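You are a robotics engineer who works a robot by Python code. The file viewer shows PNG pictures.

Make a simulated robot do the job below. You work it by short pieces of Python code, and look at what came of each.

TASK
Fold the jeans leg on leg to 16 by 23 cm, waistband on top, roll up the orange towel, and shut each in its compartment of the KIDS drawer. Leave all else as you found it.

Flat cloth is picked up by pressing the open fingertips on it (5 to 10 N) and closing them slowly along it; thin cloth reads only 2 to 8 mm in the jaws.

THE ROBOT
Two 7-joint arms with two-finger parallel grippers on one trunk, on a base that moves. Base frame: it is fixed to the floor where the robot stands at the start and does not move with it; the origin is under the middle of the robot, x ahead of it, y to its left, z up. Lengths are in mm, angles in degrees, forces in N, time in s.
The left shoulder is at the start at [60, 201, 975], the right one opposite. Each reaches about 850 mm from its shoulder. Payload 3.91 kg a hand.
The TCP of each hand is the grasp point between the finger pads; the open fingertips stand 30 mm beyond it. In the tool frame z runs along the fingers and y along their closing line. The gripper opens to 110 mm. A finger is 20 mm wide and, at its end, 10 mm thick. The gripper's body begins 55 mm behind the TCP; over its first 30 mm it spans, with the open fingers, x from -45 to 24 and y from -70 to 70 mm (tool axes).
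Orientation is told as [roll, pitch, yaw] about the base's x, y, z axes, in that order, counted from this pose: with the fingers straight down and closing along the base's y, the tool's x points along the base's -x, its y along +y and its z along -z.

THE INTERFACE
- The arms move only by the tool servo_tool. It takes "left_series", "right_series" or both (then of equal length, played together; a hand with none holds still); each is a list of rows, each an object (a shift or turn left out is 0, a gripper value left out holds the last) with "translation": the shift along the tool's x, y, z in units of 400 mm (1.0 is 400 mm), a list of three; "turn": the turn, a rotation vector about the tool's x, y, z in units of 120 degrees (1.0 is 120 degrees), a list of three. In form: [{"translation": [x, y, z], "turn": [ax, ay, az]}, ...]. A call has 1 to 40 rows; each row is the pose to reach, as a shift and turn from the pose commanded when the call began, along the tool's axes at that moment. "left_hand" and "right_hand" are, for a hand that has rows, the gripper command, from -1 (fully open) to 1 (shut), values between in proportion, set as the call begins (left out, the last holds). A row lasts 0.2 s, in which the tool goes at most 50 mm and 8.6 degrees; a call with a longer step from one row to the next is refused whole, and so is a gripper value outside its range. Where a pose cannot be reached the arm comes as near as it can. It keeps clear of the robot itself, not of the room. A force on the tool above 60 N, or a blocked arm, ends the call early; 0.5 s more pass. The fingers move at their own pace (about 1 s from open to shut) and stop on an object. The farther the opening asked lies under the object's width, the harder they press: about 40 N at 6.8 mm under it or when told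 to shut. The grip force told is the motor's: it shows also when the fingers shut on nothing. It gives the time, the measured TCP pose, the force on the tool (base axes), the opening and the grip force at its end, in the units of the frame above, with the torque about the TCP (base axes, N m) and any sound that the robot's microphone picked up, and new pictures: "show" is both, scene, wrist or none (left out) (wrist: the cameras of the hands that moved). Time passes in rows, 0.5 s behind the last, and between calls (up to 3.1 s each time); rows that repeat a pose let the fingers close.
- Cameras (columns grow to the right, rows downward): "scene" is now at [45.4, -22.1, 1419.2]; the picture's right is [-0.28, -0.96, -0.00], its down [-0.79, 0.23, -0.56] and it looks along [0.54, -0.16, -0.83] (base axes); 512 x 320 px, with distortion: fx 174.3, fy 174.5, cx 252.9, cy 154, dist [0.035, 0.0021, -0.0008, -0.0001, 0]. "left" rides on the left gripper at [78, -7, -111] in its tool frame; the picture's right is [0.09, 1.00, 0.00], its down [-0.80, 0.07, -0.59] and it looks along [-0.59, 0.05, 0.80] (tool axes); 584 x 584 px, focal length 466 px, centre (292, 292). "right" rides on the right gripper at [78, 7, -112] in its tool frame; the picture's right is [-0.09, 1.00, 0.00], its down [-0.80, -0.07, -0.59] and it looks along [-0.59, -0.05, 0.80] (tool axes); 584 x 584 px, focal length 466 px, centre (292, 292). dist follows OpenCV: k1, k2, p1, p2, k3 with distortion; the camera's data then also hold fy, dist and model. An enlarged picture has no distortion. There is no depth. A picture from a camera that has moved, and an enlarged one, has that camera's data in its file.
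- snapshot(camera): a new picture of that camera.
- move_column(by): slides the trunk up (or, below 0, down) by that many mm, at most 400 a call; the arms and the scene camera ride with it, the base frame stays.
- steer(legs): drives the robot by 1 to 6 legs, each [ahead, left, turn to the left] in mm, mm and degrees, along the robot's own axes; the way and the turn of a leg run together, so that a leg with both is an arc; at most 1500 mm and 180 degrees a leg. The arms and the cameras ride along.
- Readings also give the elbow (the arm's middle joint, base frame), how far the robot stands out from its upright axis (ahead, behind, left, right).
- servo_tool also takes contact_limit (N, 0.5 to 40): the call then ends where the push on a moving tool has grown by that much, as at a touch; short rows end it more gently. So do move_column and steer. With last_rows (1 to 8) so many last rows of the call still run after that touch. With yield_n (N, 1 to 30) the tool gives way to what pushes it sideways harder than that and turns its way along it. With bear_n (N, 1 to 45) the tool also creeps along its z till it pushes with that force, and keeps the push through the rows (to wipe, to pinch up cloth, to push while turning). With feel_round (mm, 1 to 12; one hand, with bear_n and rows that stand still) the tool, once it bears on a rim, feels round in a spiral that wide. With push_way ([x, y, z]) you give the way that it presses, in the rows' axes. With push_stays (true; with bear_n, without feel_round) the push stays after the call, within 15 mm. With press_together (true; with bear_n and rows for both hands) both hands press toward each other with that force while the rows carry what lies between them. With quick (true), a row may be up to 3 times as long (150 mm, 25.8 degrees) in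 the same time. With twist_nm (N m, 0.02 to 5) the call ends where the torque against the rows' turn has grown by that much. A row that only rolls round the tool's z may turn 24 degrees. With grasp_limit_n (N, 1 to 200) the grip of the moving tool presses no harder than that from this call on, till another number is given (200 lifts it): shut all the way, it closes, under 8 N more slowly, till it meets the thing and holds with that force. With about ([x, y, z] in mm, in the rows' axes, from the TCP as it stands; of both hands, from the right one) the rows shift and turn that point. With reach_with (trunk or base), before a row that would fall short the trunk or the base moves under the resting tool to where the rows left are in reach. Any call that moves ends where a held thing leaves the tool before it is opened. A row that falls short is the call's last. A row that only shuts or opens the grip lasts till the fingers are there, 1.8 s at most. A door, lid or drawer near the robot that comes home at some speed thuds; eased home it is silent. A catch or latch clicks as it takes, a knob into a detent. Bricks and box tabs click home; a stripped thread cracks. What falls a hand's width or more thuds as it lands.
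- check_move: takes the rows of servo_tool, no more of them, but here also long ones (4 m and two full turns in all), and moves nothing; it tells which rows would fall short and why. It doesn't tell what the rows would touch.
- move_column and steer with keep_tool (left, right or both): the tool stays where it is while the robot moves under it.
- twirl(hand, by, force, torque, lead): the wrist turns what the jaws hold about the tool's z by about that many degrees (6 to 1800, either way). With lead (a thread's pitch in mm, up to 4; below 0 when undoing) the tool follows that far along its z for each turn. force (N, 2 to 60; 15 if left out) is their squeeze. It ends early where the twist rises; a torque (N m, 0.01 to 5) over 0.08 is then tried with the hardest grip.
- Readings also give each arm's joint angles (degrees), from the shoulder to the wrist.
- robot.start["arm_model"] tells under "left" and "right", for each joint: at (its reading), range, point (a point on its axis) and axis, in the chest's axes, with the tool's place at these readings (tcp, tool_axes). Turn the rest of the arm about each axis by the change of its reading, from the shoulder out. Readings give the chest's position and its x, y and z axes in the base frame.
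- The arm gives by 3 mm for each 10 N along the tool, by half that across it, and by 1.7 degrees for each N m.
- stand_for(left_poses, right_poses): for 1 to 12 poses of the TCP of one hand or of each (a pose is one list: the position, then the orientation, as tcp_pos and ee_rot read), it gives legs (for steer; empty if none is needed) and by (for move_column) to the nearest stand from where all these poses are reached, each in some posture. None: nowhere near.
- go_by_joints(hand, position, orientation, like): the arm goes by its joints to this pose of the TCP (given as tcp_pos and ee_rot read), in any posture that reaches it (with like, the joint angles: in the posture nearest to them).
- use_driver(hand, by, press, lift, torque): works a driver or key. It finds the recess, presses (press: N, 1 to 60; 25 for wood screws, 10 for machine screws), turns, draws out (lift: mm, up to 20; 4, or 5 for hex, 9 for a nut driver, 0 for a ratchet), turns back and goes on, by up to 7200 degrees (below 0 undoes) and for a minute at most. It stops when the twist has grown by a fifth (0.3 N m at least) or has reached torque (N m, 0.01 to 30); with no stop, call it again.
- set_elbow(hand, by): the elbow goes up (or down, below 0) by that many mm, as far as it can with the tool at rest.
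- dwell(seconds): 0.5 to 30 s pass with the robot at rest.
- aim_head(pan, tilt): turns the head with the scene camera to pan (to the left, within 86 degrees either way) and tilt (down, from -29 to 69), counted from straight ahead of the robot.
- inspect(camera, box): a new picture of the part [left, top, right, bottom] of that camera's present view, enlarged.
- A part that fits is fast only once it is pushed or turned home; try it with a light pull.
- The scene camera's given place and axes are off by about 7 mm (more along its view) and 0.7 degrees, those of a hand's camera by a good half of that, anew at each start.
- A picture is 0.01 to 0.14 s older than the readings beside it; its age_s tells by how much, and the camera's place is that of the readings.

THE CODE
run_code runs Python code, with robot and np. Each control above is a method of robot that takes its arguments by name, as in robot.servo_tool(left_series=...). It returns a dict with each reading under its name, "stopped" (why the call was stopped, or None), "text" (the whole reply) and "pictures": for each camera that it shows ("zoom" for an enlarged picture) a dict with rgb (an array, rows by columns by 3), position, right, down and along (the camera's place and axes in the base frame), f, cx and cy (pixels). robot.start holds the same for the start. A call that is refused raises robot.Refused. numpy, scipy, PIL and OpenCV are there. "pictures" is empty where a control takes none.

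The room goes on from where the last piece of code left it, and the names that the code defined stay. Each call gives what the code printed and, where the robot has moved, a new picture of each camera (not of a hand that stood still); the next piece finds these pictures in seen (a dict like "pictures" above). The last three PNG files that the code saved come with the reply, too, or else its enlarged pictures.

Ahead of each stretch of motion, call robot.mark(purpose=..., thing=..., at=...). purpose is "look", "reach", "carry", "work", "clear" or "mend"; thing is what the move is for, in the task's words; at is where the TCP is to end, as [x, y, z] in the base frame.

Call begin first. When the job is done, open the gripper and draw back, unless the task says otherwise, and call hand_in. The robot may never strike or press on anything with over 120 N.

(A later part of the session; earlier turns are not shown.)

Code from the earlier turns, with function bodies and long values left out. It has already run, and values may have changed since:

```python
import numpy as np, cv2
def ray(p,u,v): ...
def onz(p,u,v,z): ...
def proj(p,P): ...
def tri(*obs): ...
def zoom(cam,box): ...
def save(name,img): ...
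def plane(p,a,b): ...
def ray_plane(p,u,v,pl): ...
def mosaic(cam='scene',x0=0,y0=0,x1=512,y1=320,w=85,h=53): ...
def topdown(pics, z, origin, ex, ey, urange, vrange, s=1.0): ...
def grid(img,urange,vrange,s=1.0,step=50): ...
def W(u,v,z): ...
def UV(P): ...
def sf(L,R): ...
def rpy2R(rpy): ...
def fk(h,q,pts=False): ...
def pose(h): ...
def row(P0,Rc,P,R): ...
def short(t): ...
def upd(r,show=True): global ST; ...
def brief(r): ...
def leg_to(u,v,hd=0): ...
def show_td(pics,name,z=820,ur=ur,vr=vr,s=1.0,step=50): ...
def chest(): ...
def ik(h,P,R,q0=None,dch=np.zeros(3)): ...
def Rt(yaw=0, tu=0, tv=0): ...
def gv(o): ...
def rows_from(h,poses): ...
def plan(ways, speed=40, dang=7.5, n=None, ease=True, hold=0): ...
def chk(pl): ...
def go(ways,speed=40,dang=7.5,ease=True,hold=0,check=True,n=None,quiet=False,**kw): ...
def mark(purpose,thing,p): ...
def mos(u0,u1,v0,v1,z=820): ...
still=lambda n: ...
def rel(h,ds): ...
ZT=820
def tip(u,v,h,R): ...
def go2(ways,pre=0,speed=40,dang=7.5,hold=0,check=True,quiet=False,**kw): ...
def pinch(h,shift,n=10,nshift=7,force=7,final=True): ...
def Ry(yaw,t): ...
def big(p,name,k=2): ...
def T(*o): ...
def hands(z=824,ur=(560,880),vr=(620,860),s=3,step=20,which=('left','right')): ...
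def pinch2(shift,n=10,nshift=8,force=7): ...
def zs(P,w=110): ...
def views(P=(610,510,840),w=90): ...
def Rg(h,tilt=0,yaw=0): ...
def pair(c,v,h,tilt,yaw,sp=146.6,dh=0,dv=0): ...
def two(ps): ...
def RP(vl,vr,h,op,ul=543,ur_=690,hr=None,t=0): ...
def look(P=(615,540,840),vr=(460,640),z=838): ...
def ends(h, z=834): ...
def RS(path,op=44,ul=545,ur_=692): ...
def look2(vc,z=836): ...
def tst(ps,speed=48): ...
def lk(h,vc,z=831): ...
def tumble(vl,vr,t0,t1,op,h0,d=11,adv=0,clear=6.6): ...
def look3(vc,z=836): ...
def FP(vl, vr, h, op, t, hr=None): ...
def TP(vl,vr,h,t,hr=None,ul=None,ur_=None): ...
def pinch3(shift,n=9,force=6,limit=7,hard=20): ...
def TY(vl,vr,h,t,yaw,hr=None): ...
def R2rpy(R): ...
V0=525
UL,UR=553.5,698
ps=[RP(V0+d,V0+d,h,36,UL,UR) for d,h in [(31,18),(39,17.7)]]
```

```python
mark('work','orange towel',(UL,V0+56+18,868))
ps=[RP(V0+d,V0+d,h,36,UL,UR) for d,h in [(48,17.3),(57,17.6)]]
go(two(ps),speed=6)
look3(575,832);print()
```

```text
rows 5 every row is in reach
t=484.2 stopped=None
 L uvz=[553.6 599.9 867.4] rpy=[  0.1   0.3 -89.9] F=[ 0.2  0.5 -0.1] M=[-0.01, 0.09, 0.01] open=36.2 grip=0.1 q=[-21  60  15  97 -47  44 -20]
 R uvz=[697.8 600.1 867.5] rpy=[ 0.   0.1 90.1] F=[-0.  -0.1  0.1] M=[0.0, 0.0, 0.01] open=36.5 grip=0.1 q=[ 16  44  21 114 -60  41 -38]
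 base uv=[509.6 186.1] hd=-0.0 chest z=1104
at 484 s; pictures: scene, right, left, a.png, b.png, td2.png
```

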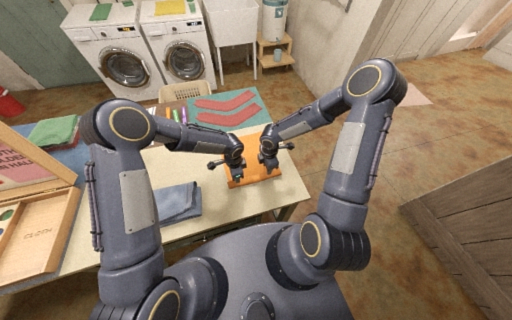

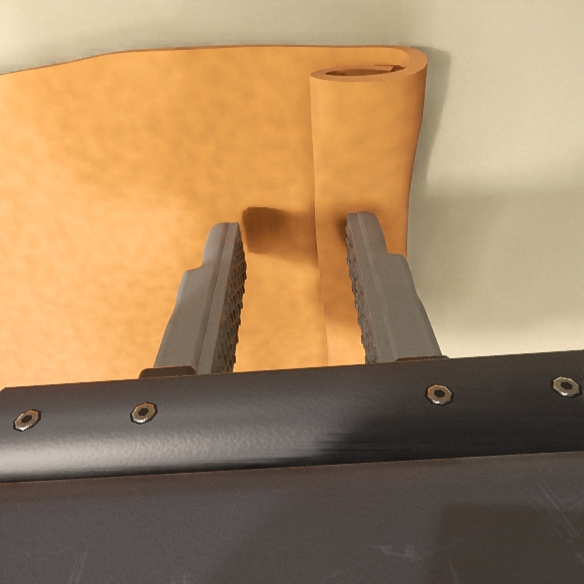

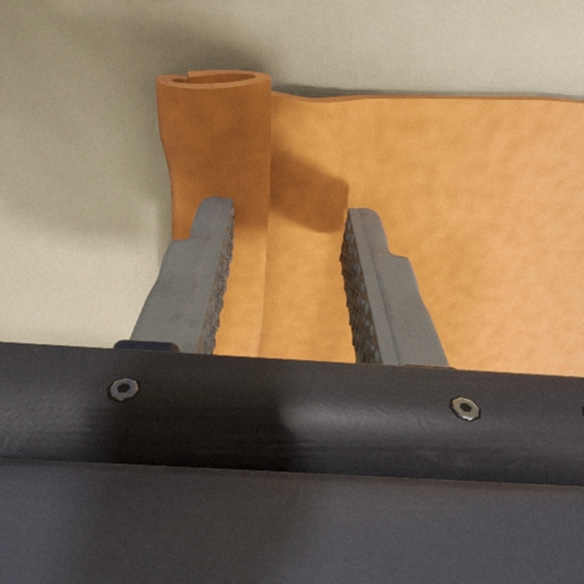

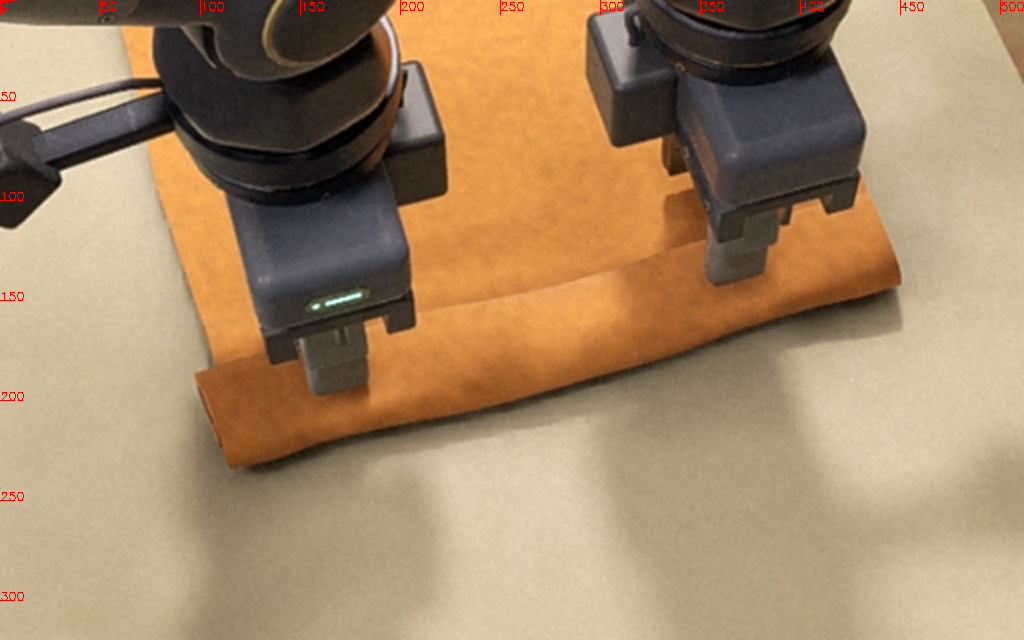

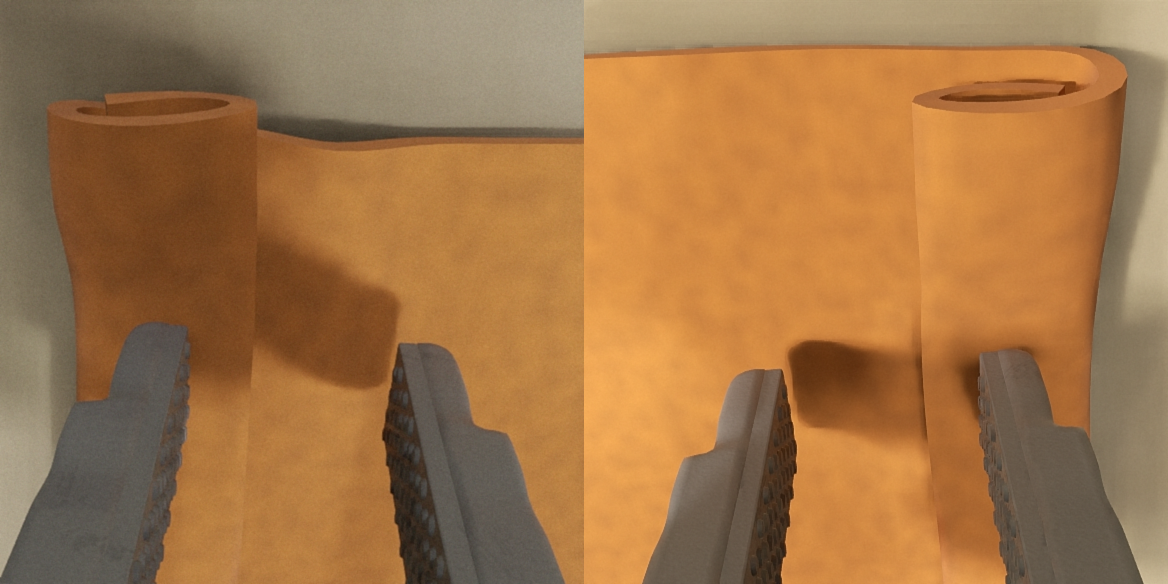

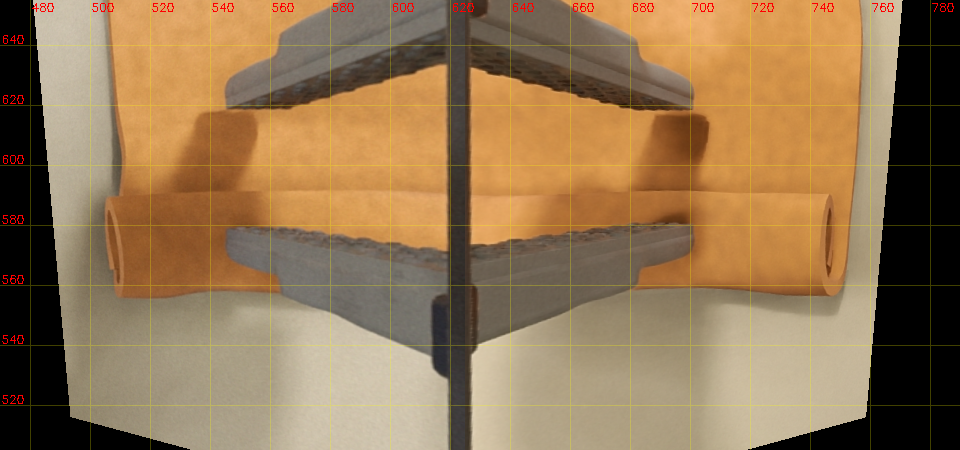

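```python
UL,UR=543,712
def PV(vr,op,t,h0=0):
    # tip centre (v,h) for the rear finger's inner face at vr and its lowest corner h0 over the table
    c,s=np.cos(np.radians(t)),np.sin(np.radians(t));return vr+c*op/2,h0+s*(op/2+10)
v,h=PV(555,28,19,27);print(v,h)
mark('reach','orange towel',(UR,v-10,ZT+h+28))
go({'right':[tip(699,600,28,Rg('right',0)),tip(704,590,36,Rg('right',7)),tip(UR,v,h,Rg('right',19))]},speed=22,right_hand=gv(28))
lk('right',575,832)
```

```text
568.2372600583905 34.81363570697176
rows 5 every row is in reach
t=485.7 stopped=None
 L uvz=[553.6 599.9 867.4] rpy=[  0.1   0.3 -89.9] F=[0.3 0.2 0. ] M=[0.02, 0.06, 0.01] open=36.2 grip=0.0 q=[-21  61  15  97 -47  44 -20]
 R uvz=[711.5 558.6 883. ] rpy=[-19.2   0.2  90. ] F=[-0.1 -0.4 -0.3] M=[0.01, -0.07, 0.0] open=28.4 grip=0.1 q=[  13   34   12  136 -115   27   15]
 base uv=[509.6 186.1] hd=-0.0 chest z=1105
at 486 s; pictures: scene, right, td2.png, a.png
```

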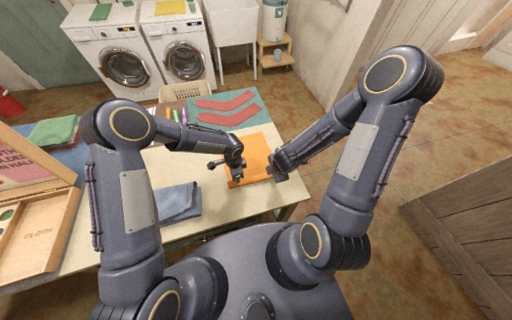

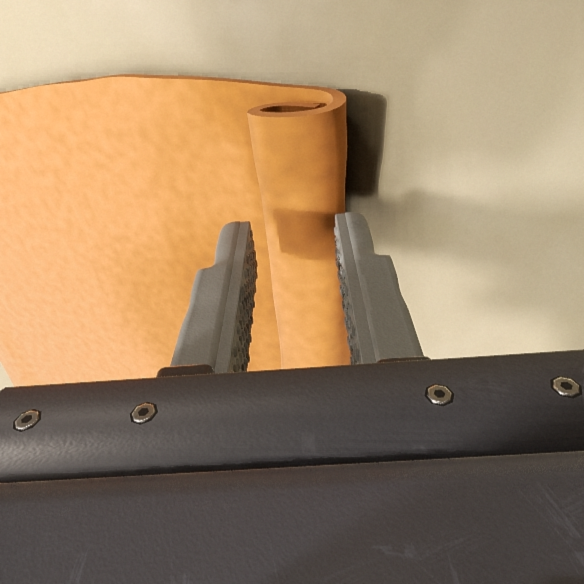

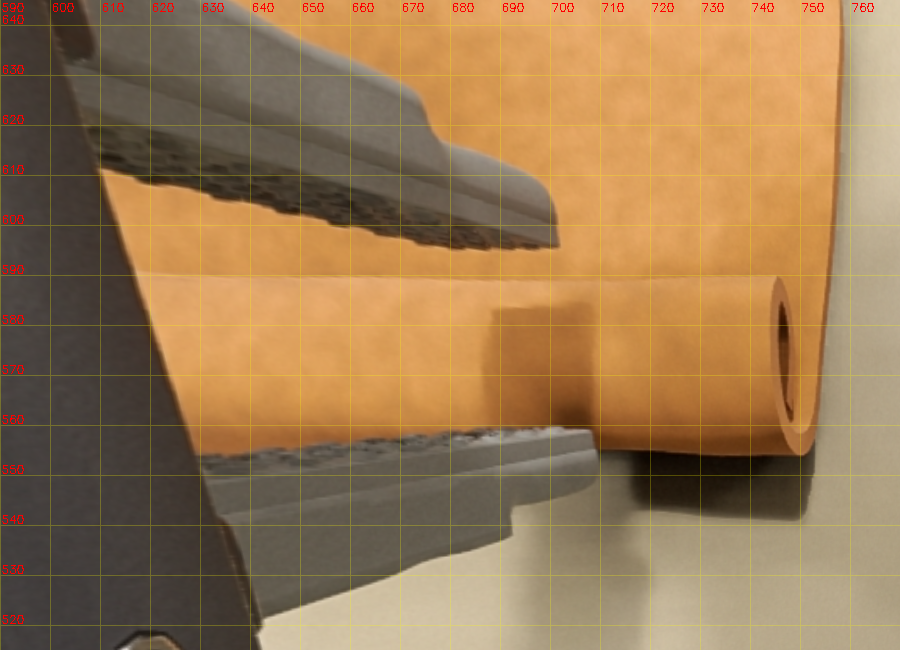

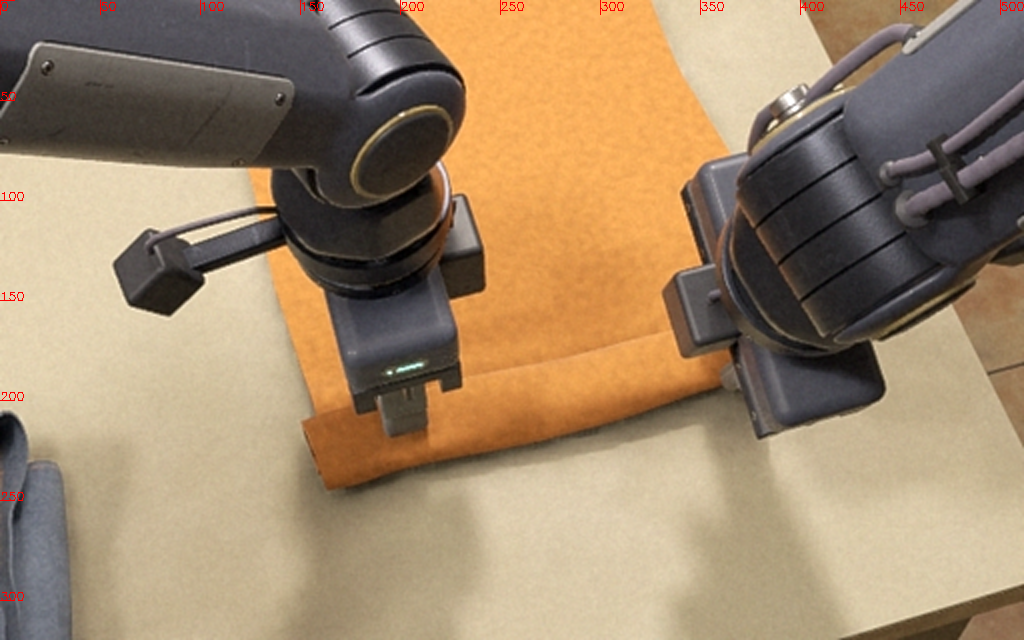

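```python
v,h=PV(553,28,19,2)
mark('reach','orange towel',(UR,v-10,ZT+h+28))
go({'right':[tip(UR,v-0.5,h+14,Rg('right',19)),tip(UR,v,h,Rg('right',19))]},speed=10,quiet=True)
v,h=PV(554,28,19,27)
mark('reach','orange towel',(UL,v-10,ZT+h+28))
go({'left':[tip(553,600,28,Rg('left',0)),tip(549,590,36,Rg('left',7)),tip(UL,v,h,Rg('left',19))]},speed=22,left_hand=gv(28))
lk('left',575,832)
```

```text
rows 4 every row is in reach
rows 5 every row is in reach
t=488.5 stopped=None
 L uvz=[542.9 557.2 883. ] rpy=[ 19.2  -0.1 -90.4] F=[0.5 0.3 0.3] M=[0.04, 0.09, 0.04] open=28.4 grip=0.0 q=[-46  54  -6 118 -74  24  20]
 R uvz=[712.2 556.9 858.7] rpy=[-18.8  -0.4  90.1] F=[-0.2 -0.3 -0.1] M=[0.0, -0.1, -0.01] open=28.4 grip=0.3 q=[  16   40   13  135 -124   29   22]
 base uv=[509.6 186.1] hd=-0.0 chest z=1105
at 488 s; pictures: scene, right, left, td2.png, a.png
```

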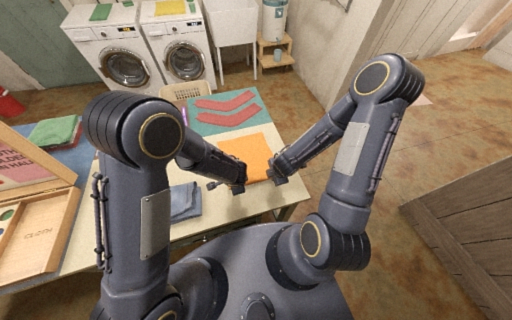

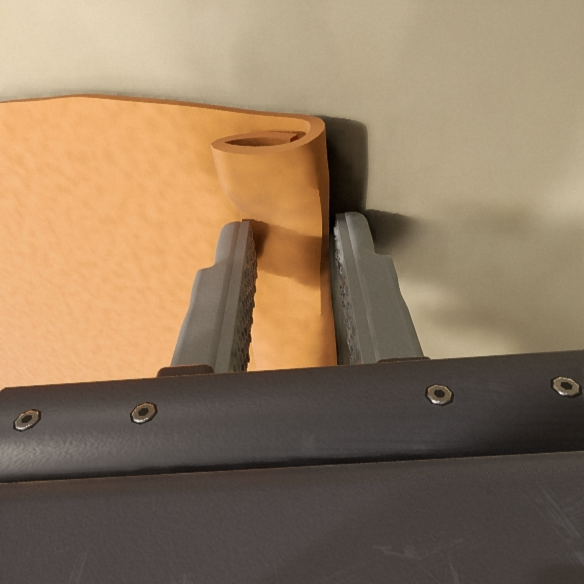

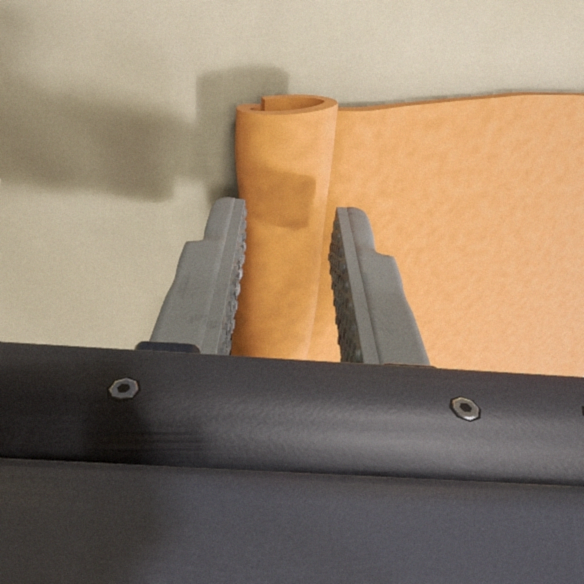

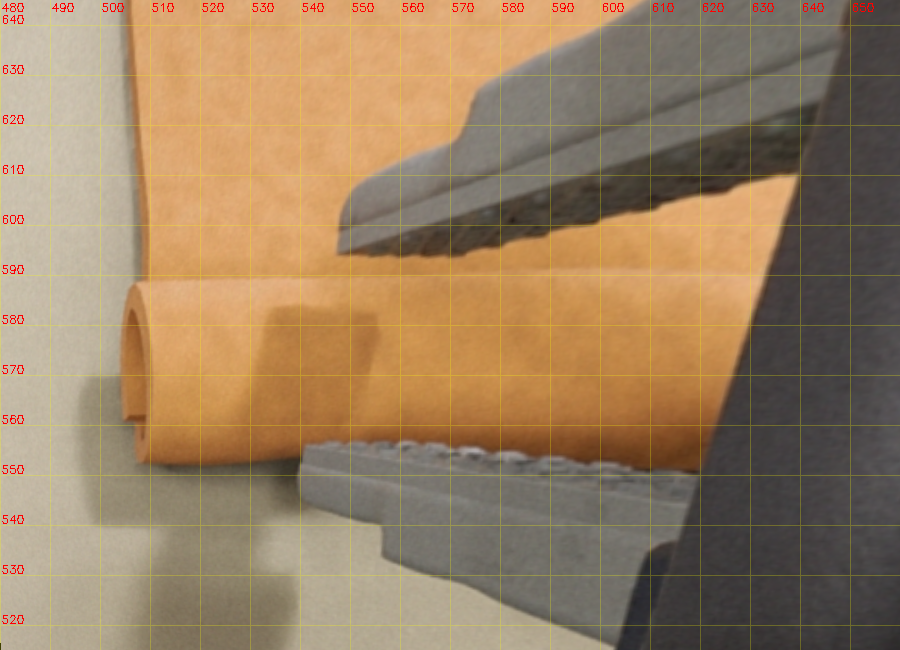

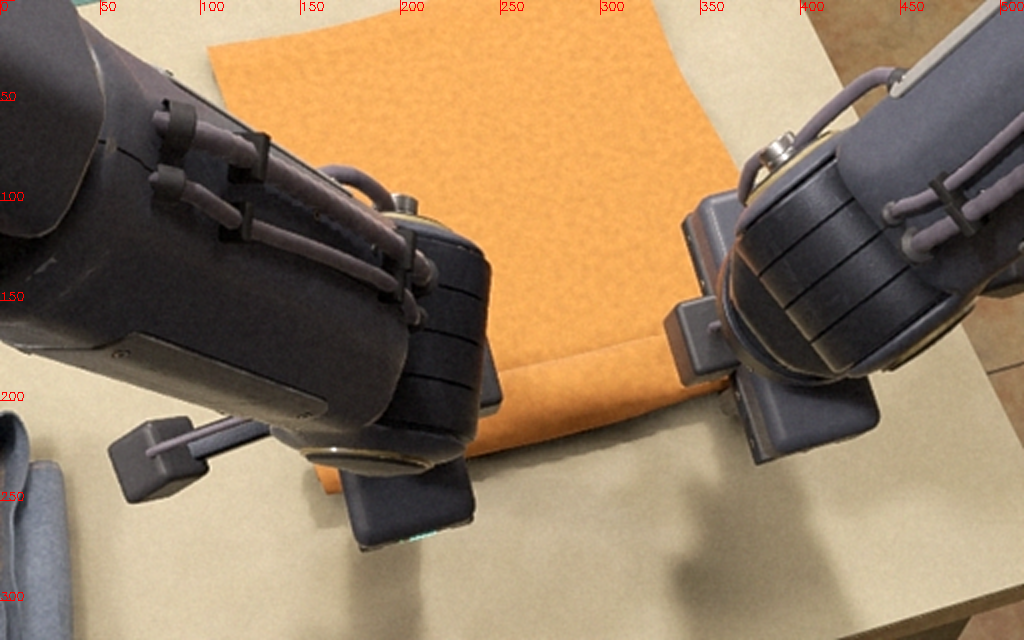

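```python
v,h=PV(552.5,28,19,2)
mark('reach','orange towel',(UL,v-10,ZT+h+28))
go({'left':[tip(UL,v-1,h+14,Rg('left',19)),tip(UL,v,h,Rg('left',19))]},speed=10,quiet=True)
mark('work','orange towel',(UL,v-16,ZT+h+26))
pinch3((0,-5,0),n=8,hard=20)
look3(570,834);print()
```

```text
rows 4 every row is in reach
t=493.3 stopped=None
 L uvz=[543.5 555.8 854.3] rpy=[ 19.1   0.2 -89.9] F=[-0.6  3.7  7.3] M=[0.04, -0.1, 0.0] open=15.7 grip=4.5 q=[-48  59 -10 117 -80  20  29]
 R uvz=[712.1 555.2 854. ] rpy=[-19.3  -0.2  90.3] F=[-0.1  1.5  5.4] M=[0.02, -0.18, -0.01] open=14.5 grip=5.5 q=[  17   41   14  136 -127   31   24]
 base uv=[509.6 186.1] hd=-0.0 chest z=1105
t=494.9 stopped=None
 L uvz=[543.4 553.5 855.3] rpy=[ 19.1  -0.1 -89.6] F=[ 0.2 -0.6  7.9] M=[0.05, -0.01, 0.0] open=10.7 grip=15.7 q=[-49  59 -10 117 -80  19  30]
 R uvz=[712.  553.8 855.3] rpy=[-19.2  -0.2  90.2] F=[0.1 1.5 8.1] M=[0.03, -0.2, 0.0] open=9.9 grip=16.2 q=[  17   41   13  136 -127   31   24]
 base uv=[509.6 186.1] hd=-0.0 chest z=1105
at 495 s; pictures: scene, right, left, a.png, b.png, td2.png
```

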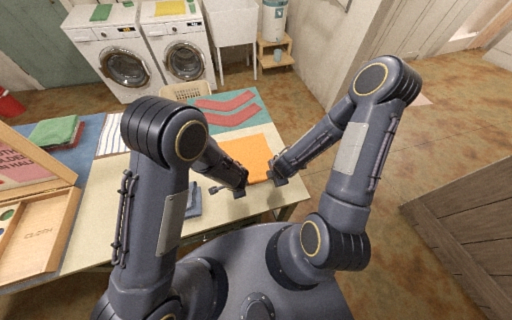

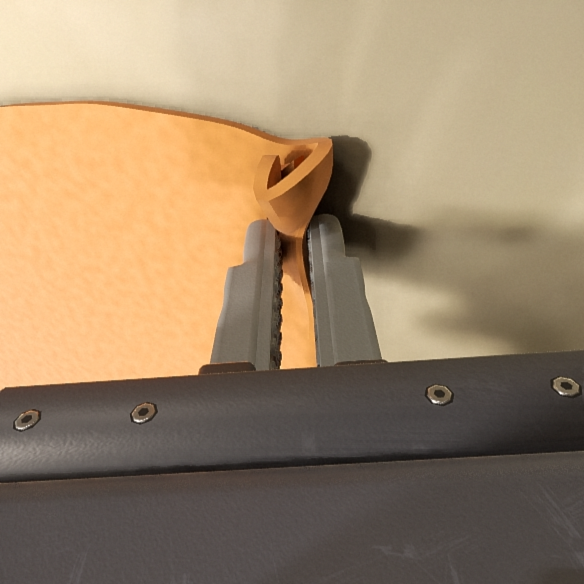

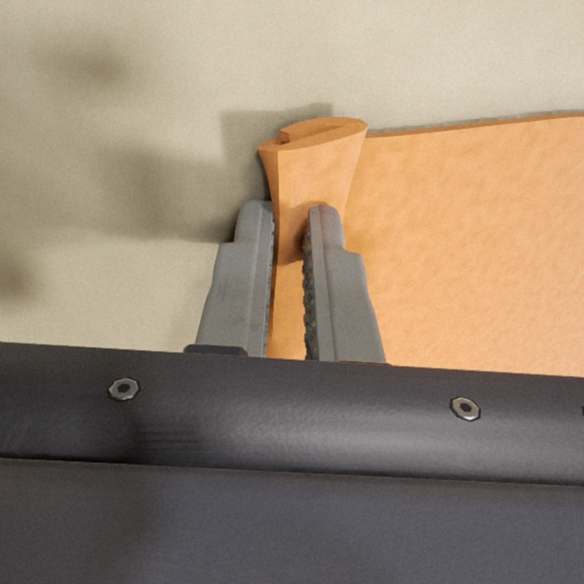

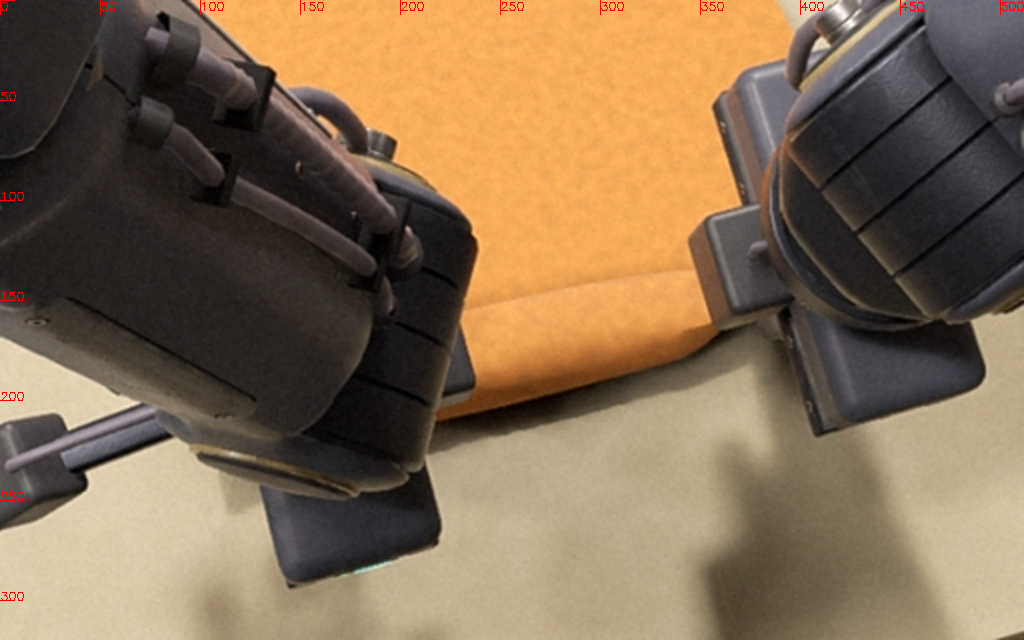

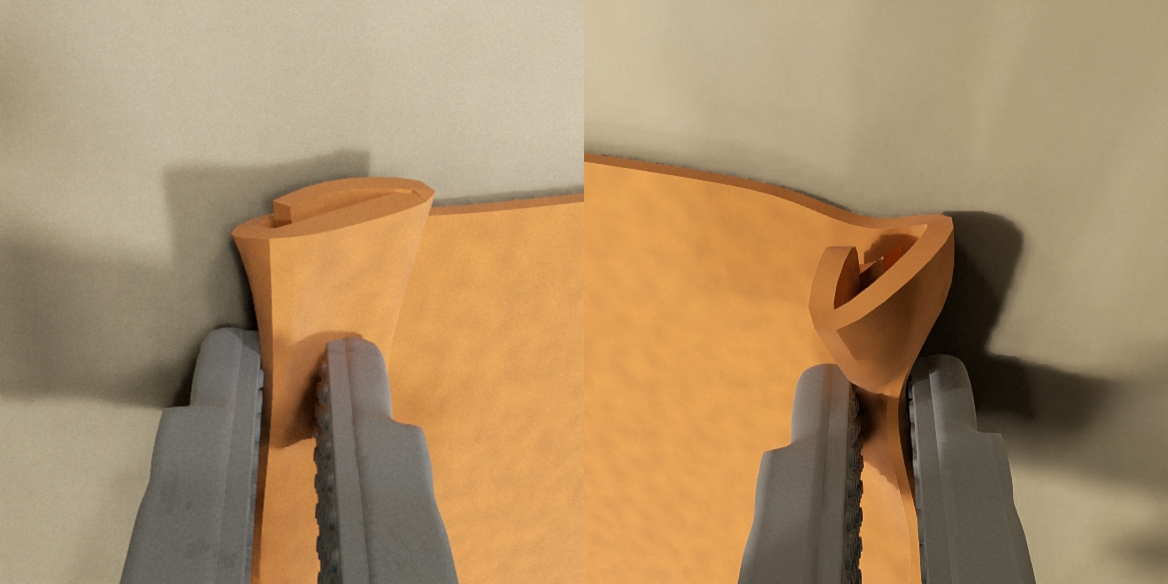

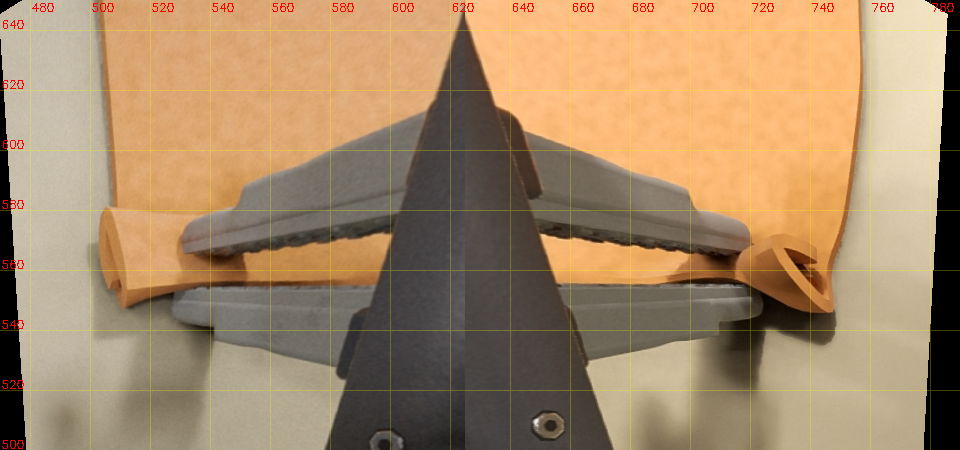

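```python
mark('work','orange towel',(UL,594,875))
ps=[TP(564,564,15,11),TP(571,571,23,-3),TP(583,583,27,-20)]
go(two(ps),speed=8,dang=6)
look3(585,836);print()
```

```text
rows 8 every row is in reach
t=497.3 stopped=None
 L uvz=[542.9 592.9 872.5] rpy=[-20.1  -0.1 -90.4] F=[ 0.5  0.  -0.3] M=[0.05, -0.01, -0.01] open=6.1 grip=20.8 q=[-11  66  24  85 -33  64 -37]
 R uvz=[711.6 592.8 872.7] rpy=[20.4 -0.1 89.8] F=[-0.3  0.3  0.3] M=[-0.02, -0.04, 0.01] open=7.0 grip=18.1 q=[ 17  50  20 100 -40  62 -58]
 base uv=[509.6 186.1] hd=-0.0 chest z=1105
at 497 s; pictures: scene, right, left, a.png, b.png, td2.png
```

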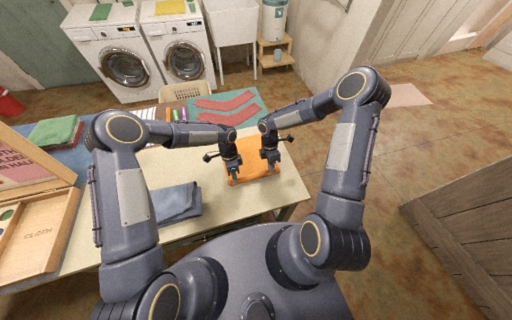

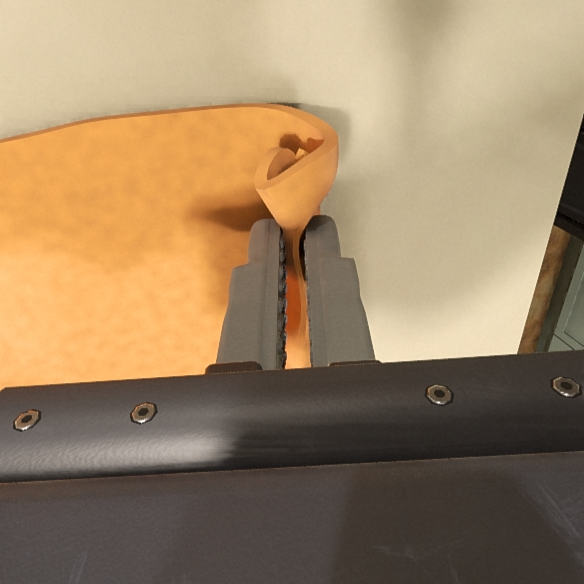

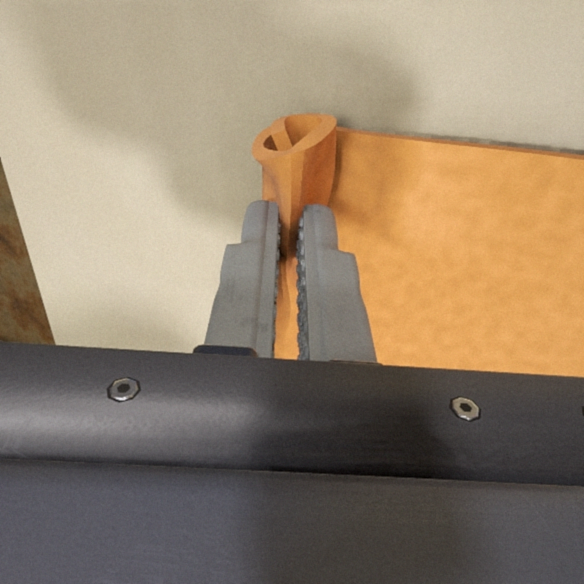

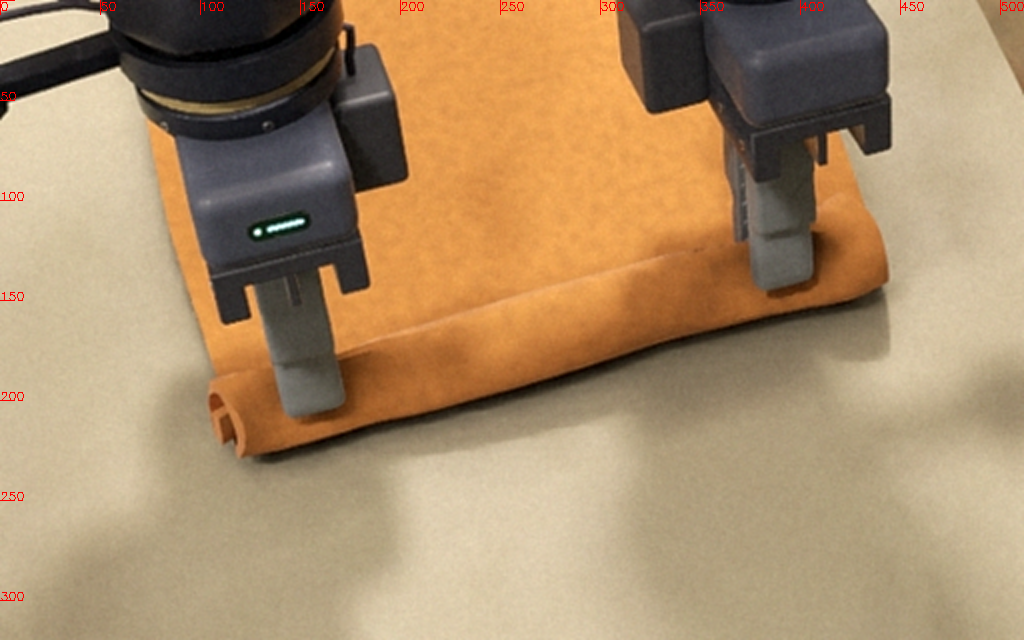

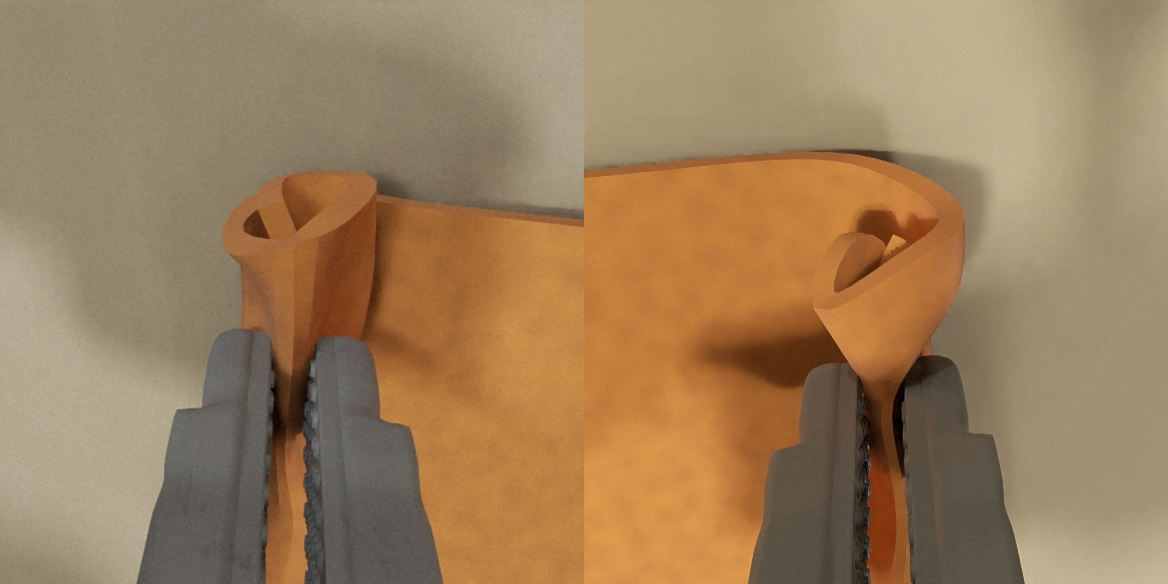

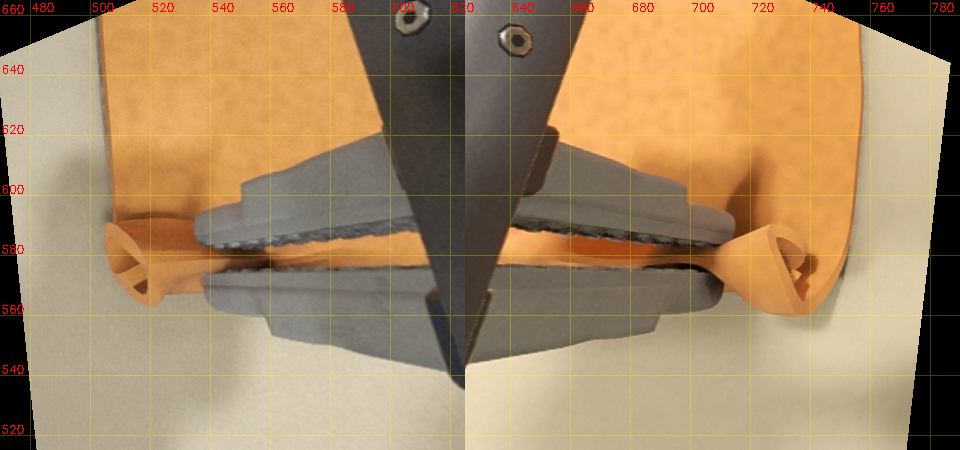

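```python
c=zoom('left',[225,95,365,235]);b=zoom('right',[225,90,365,230]);save('b.png',np.hstack([c['rgb'],b['rgb']]))
a=zs((540,585,838),35);big(a,'a.png')
a=zs((720,585,838),35);big(a,'c.png')
```

```text
at 497 s; pictures: b.png, a.png, c.png
```

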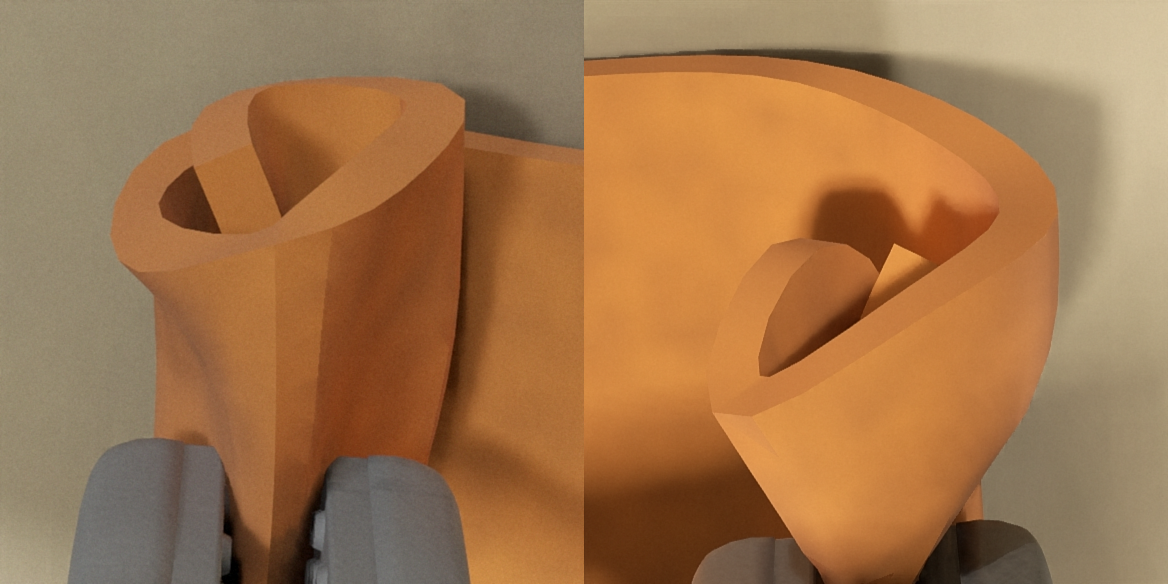

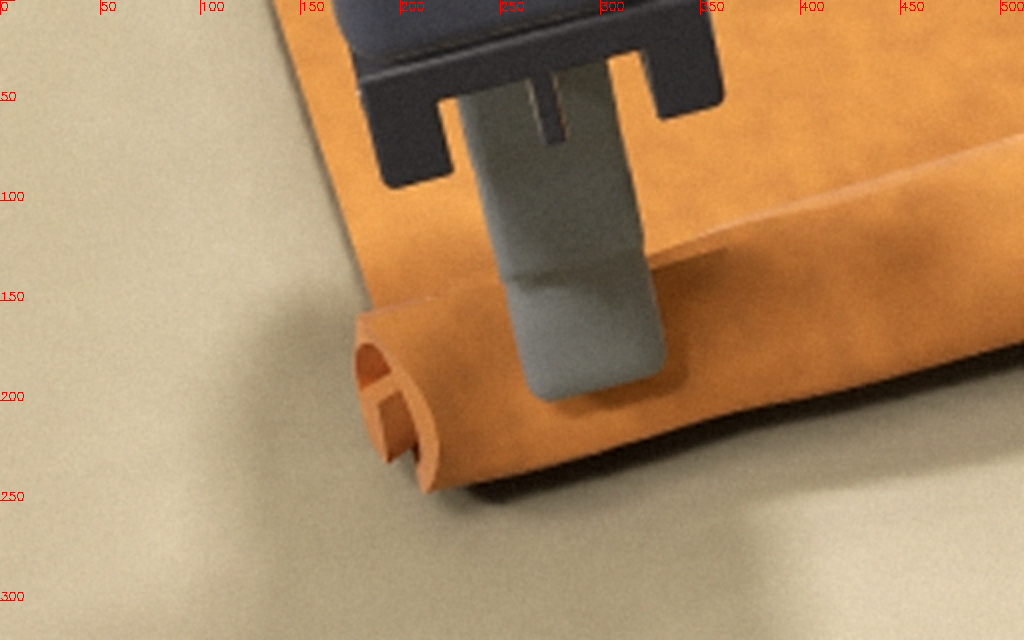

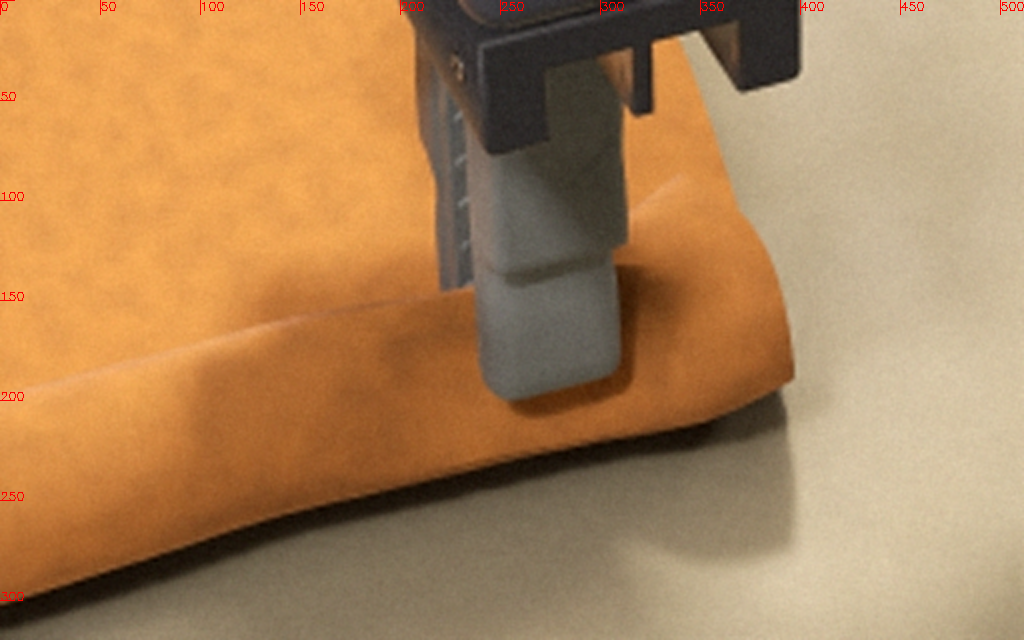

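```python
mark('work','orange towel',(UL,624,863))
ps=[TP(595,595,25,-33),TP(605,605,20,-41)]
go(two(ps),speed=8,dang=6)
look3(595,836);print()
```

```text
rows 6 every row is in reach
t=499.0 stopped=None
 L uvz=[542.4 624.8 862.6] rpy=[-41.3   0.4 -89.8] F=[ 1.4 -0.3  0.7] M=[0.09, 0.07, -0.09] open=6.1 grip=20.0 q=[ -8  82  26  58 -24  91 -48]
 R uvz=[712.5 624.5 862.5] rpy=[40.8 -0.1 90. ] F=[-0.9  0.7  0.9] M=[-0.02, -0.05, 0.04] open=7.0 grip=17.9 q=[ 14  65  19  75 -32  89 -67]
 base uv=[509.6 186.1] hd=-0.0 chest z=1105
at 499 s; pictures: scene, right, left, a.png, b.png, td2.png
```

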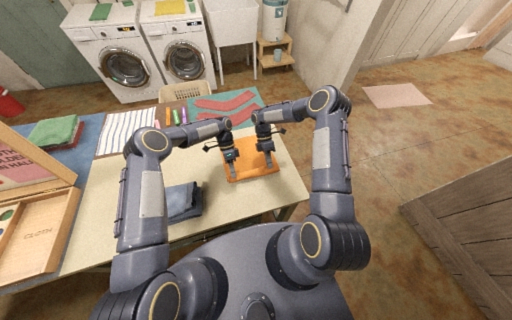

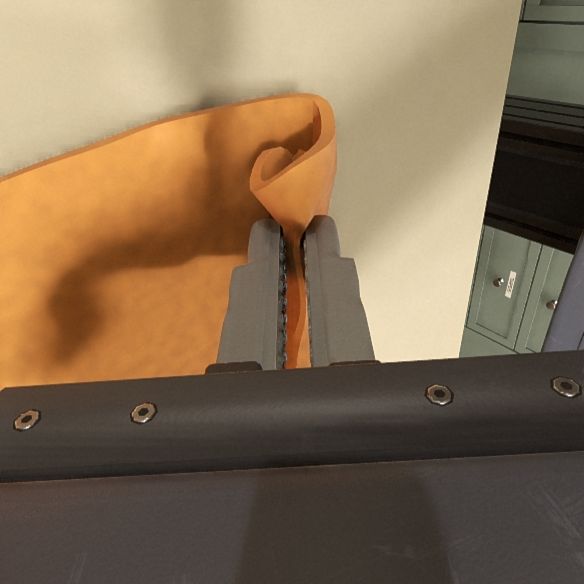

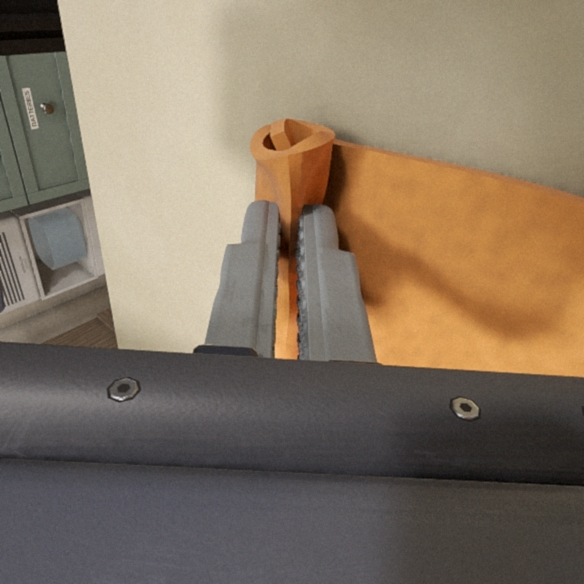

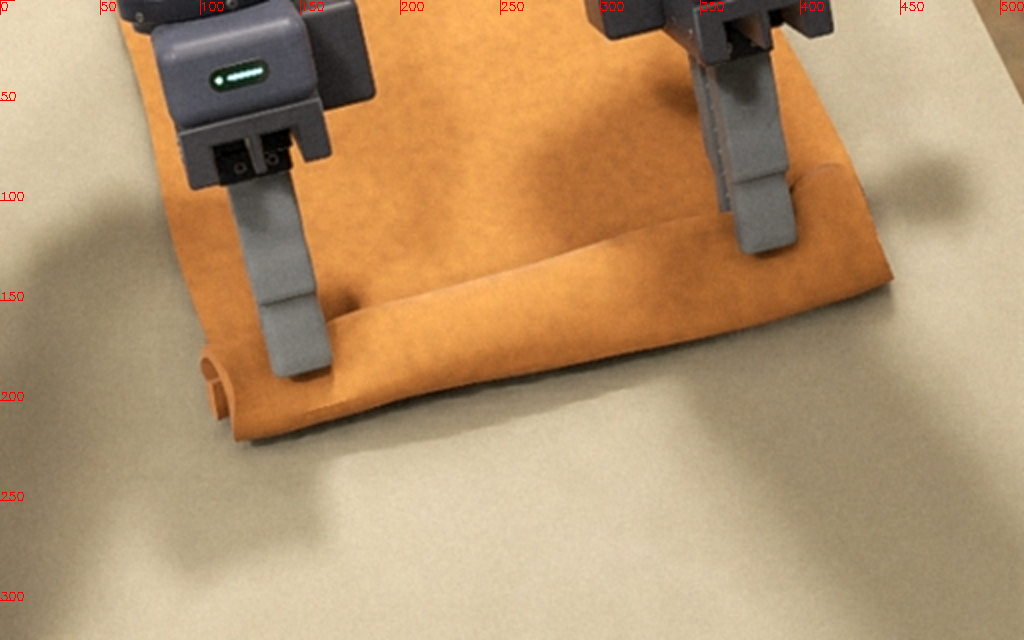

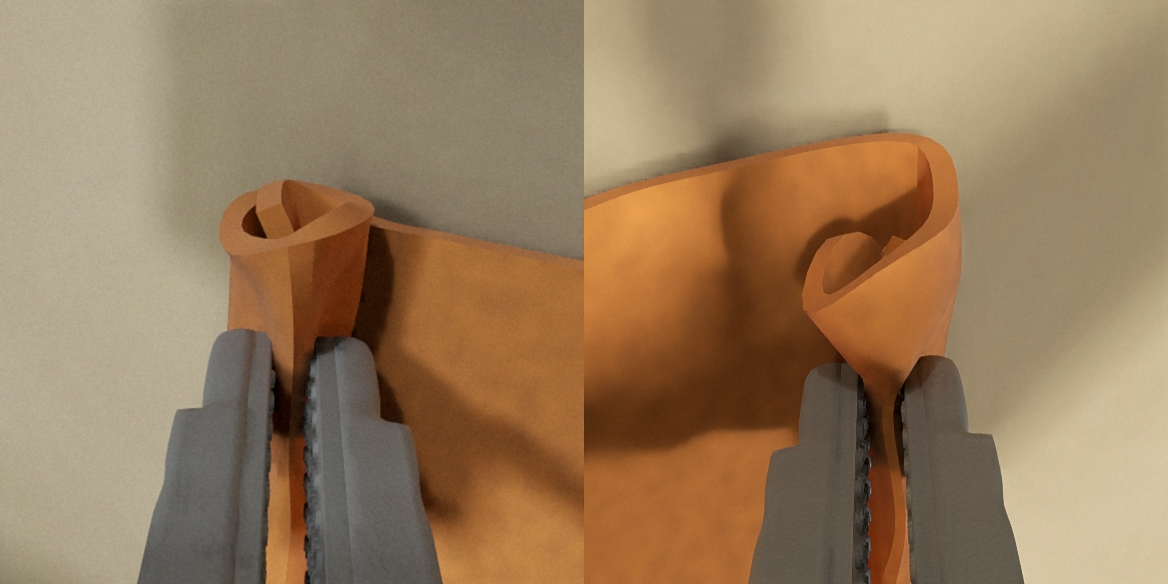

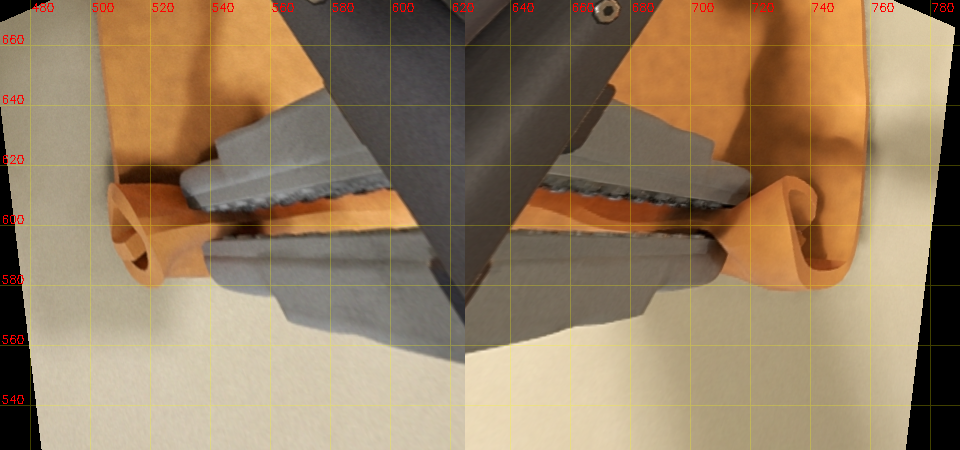

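```python
c=zoom('left',[0,60,110,170]);b=zoom('right',[460,230,570,340]);save('c.png',np.hstack([c['rgb'],b['rgb']]))
c=zoom('left',[225,95,365,235]);b=zoom('right',[225,85,365,225]);save('b.png',np.hstack([c['rgb'],b['rgb']]))
a=zs((540,595,838),35);big(a,'a.png')
```

```text
at 499 s; pictures: c.png, b.png, a.png
```

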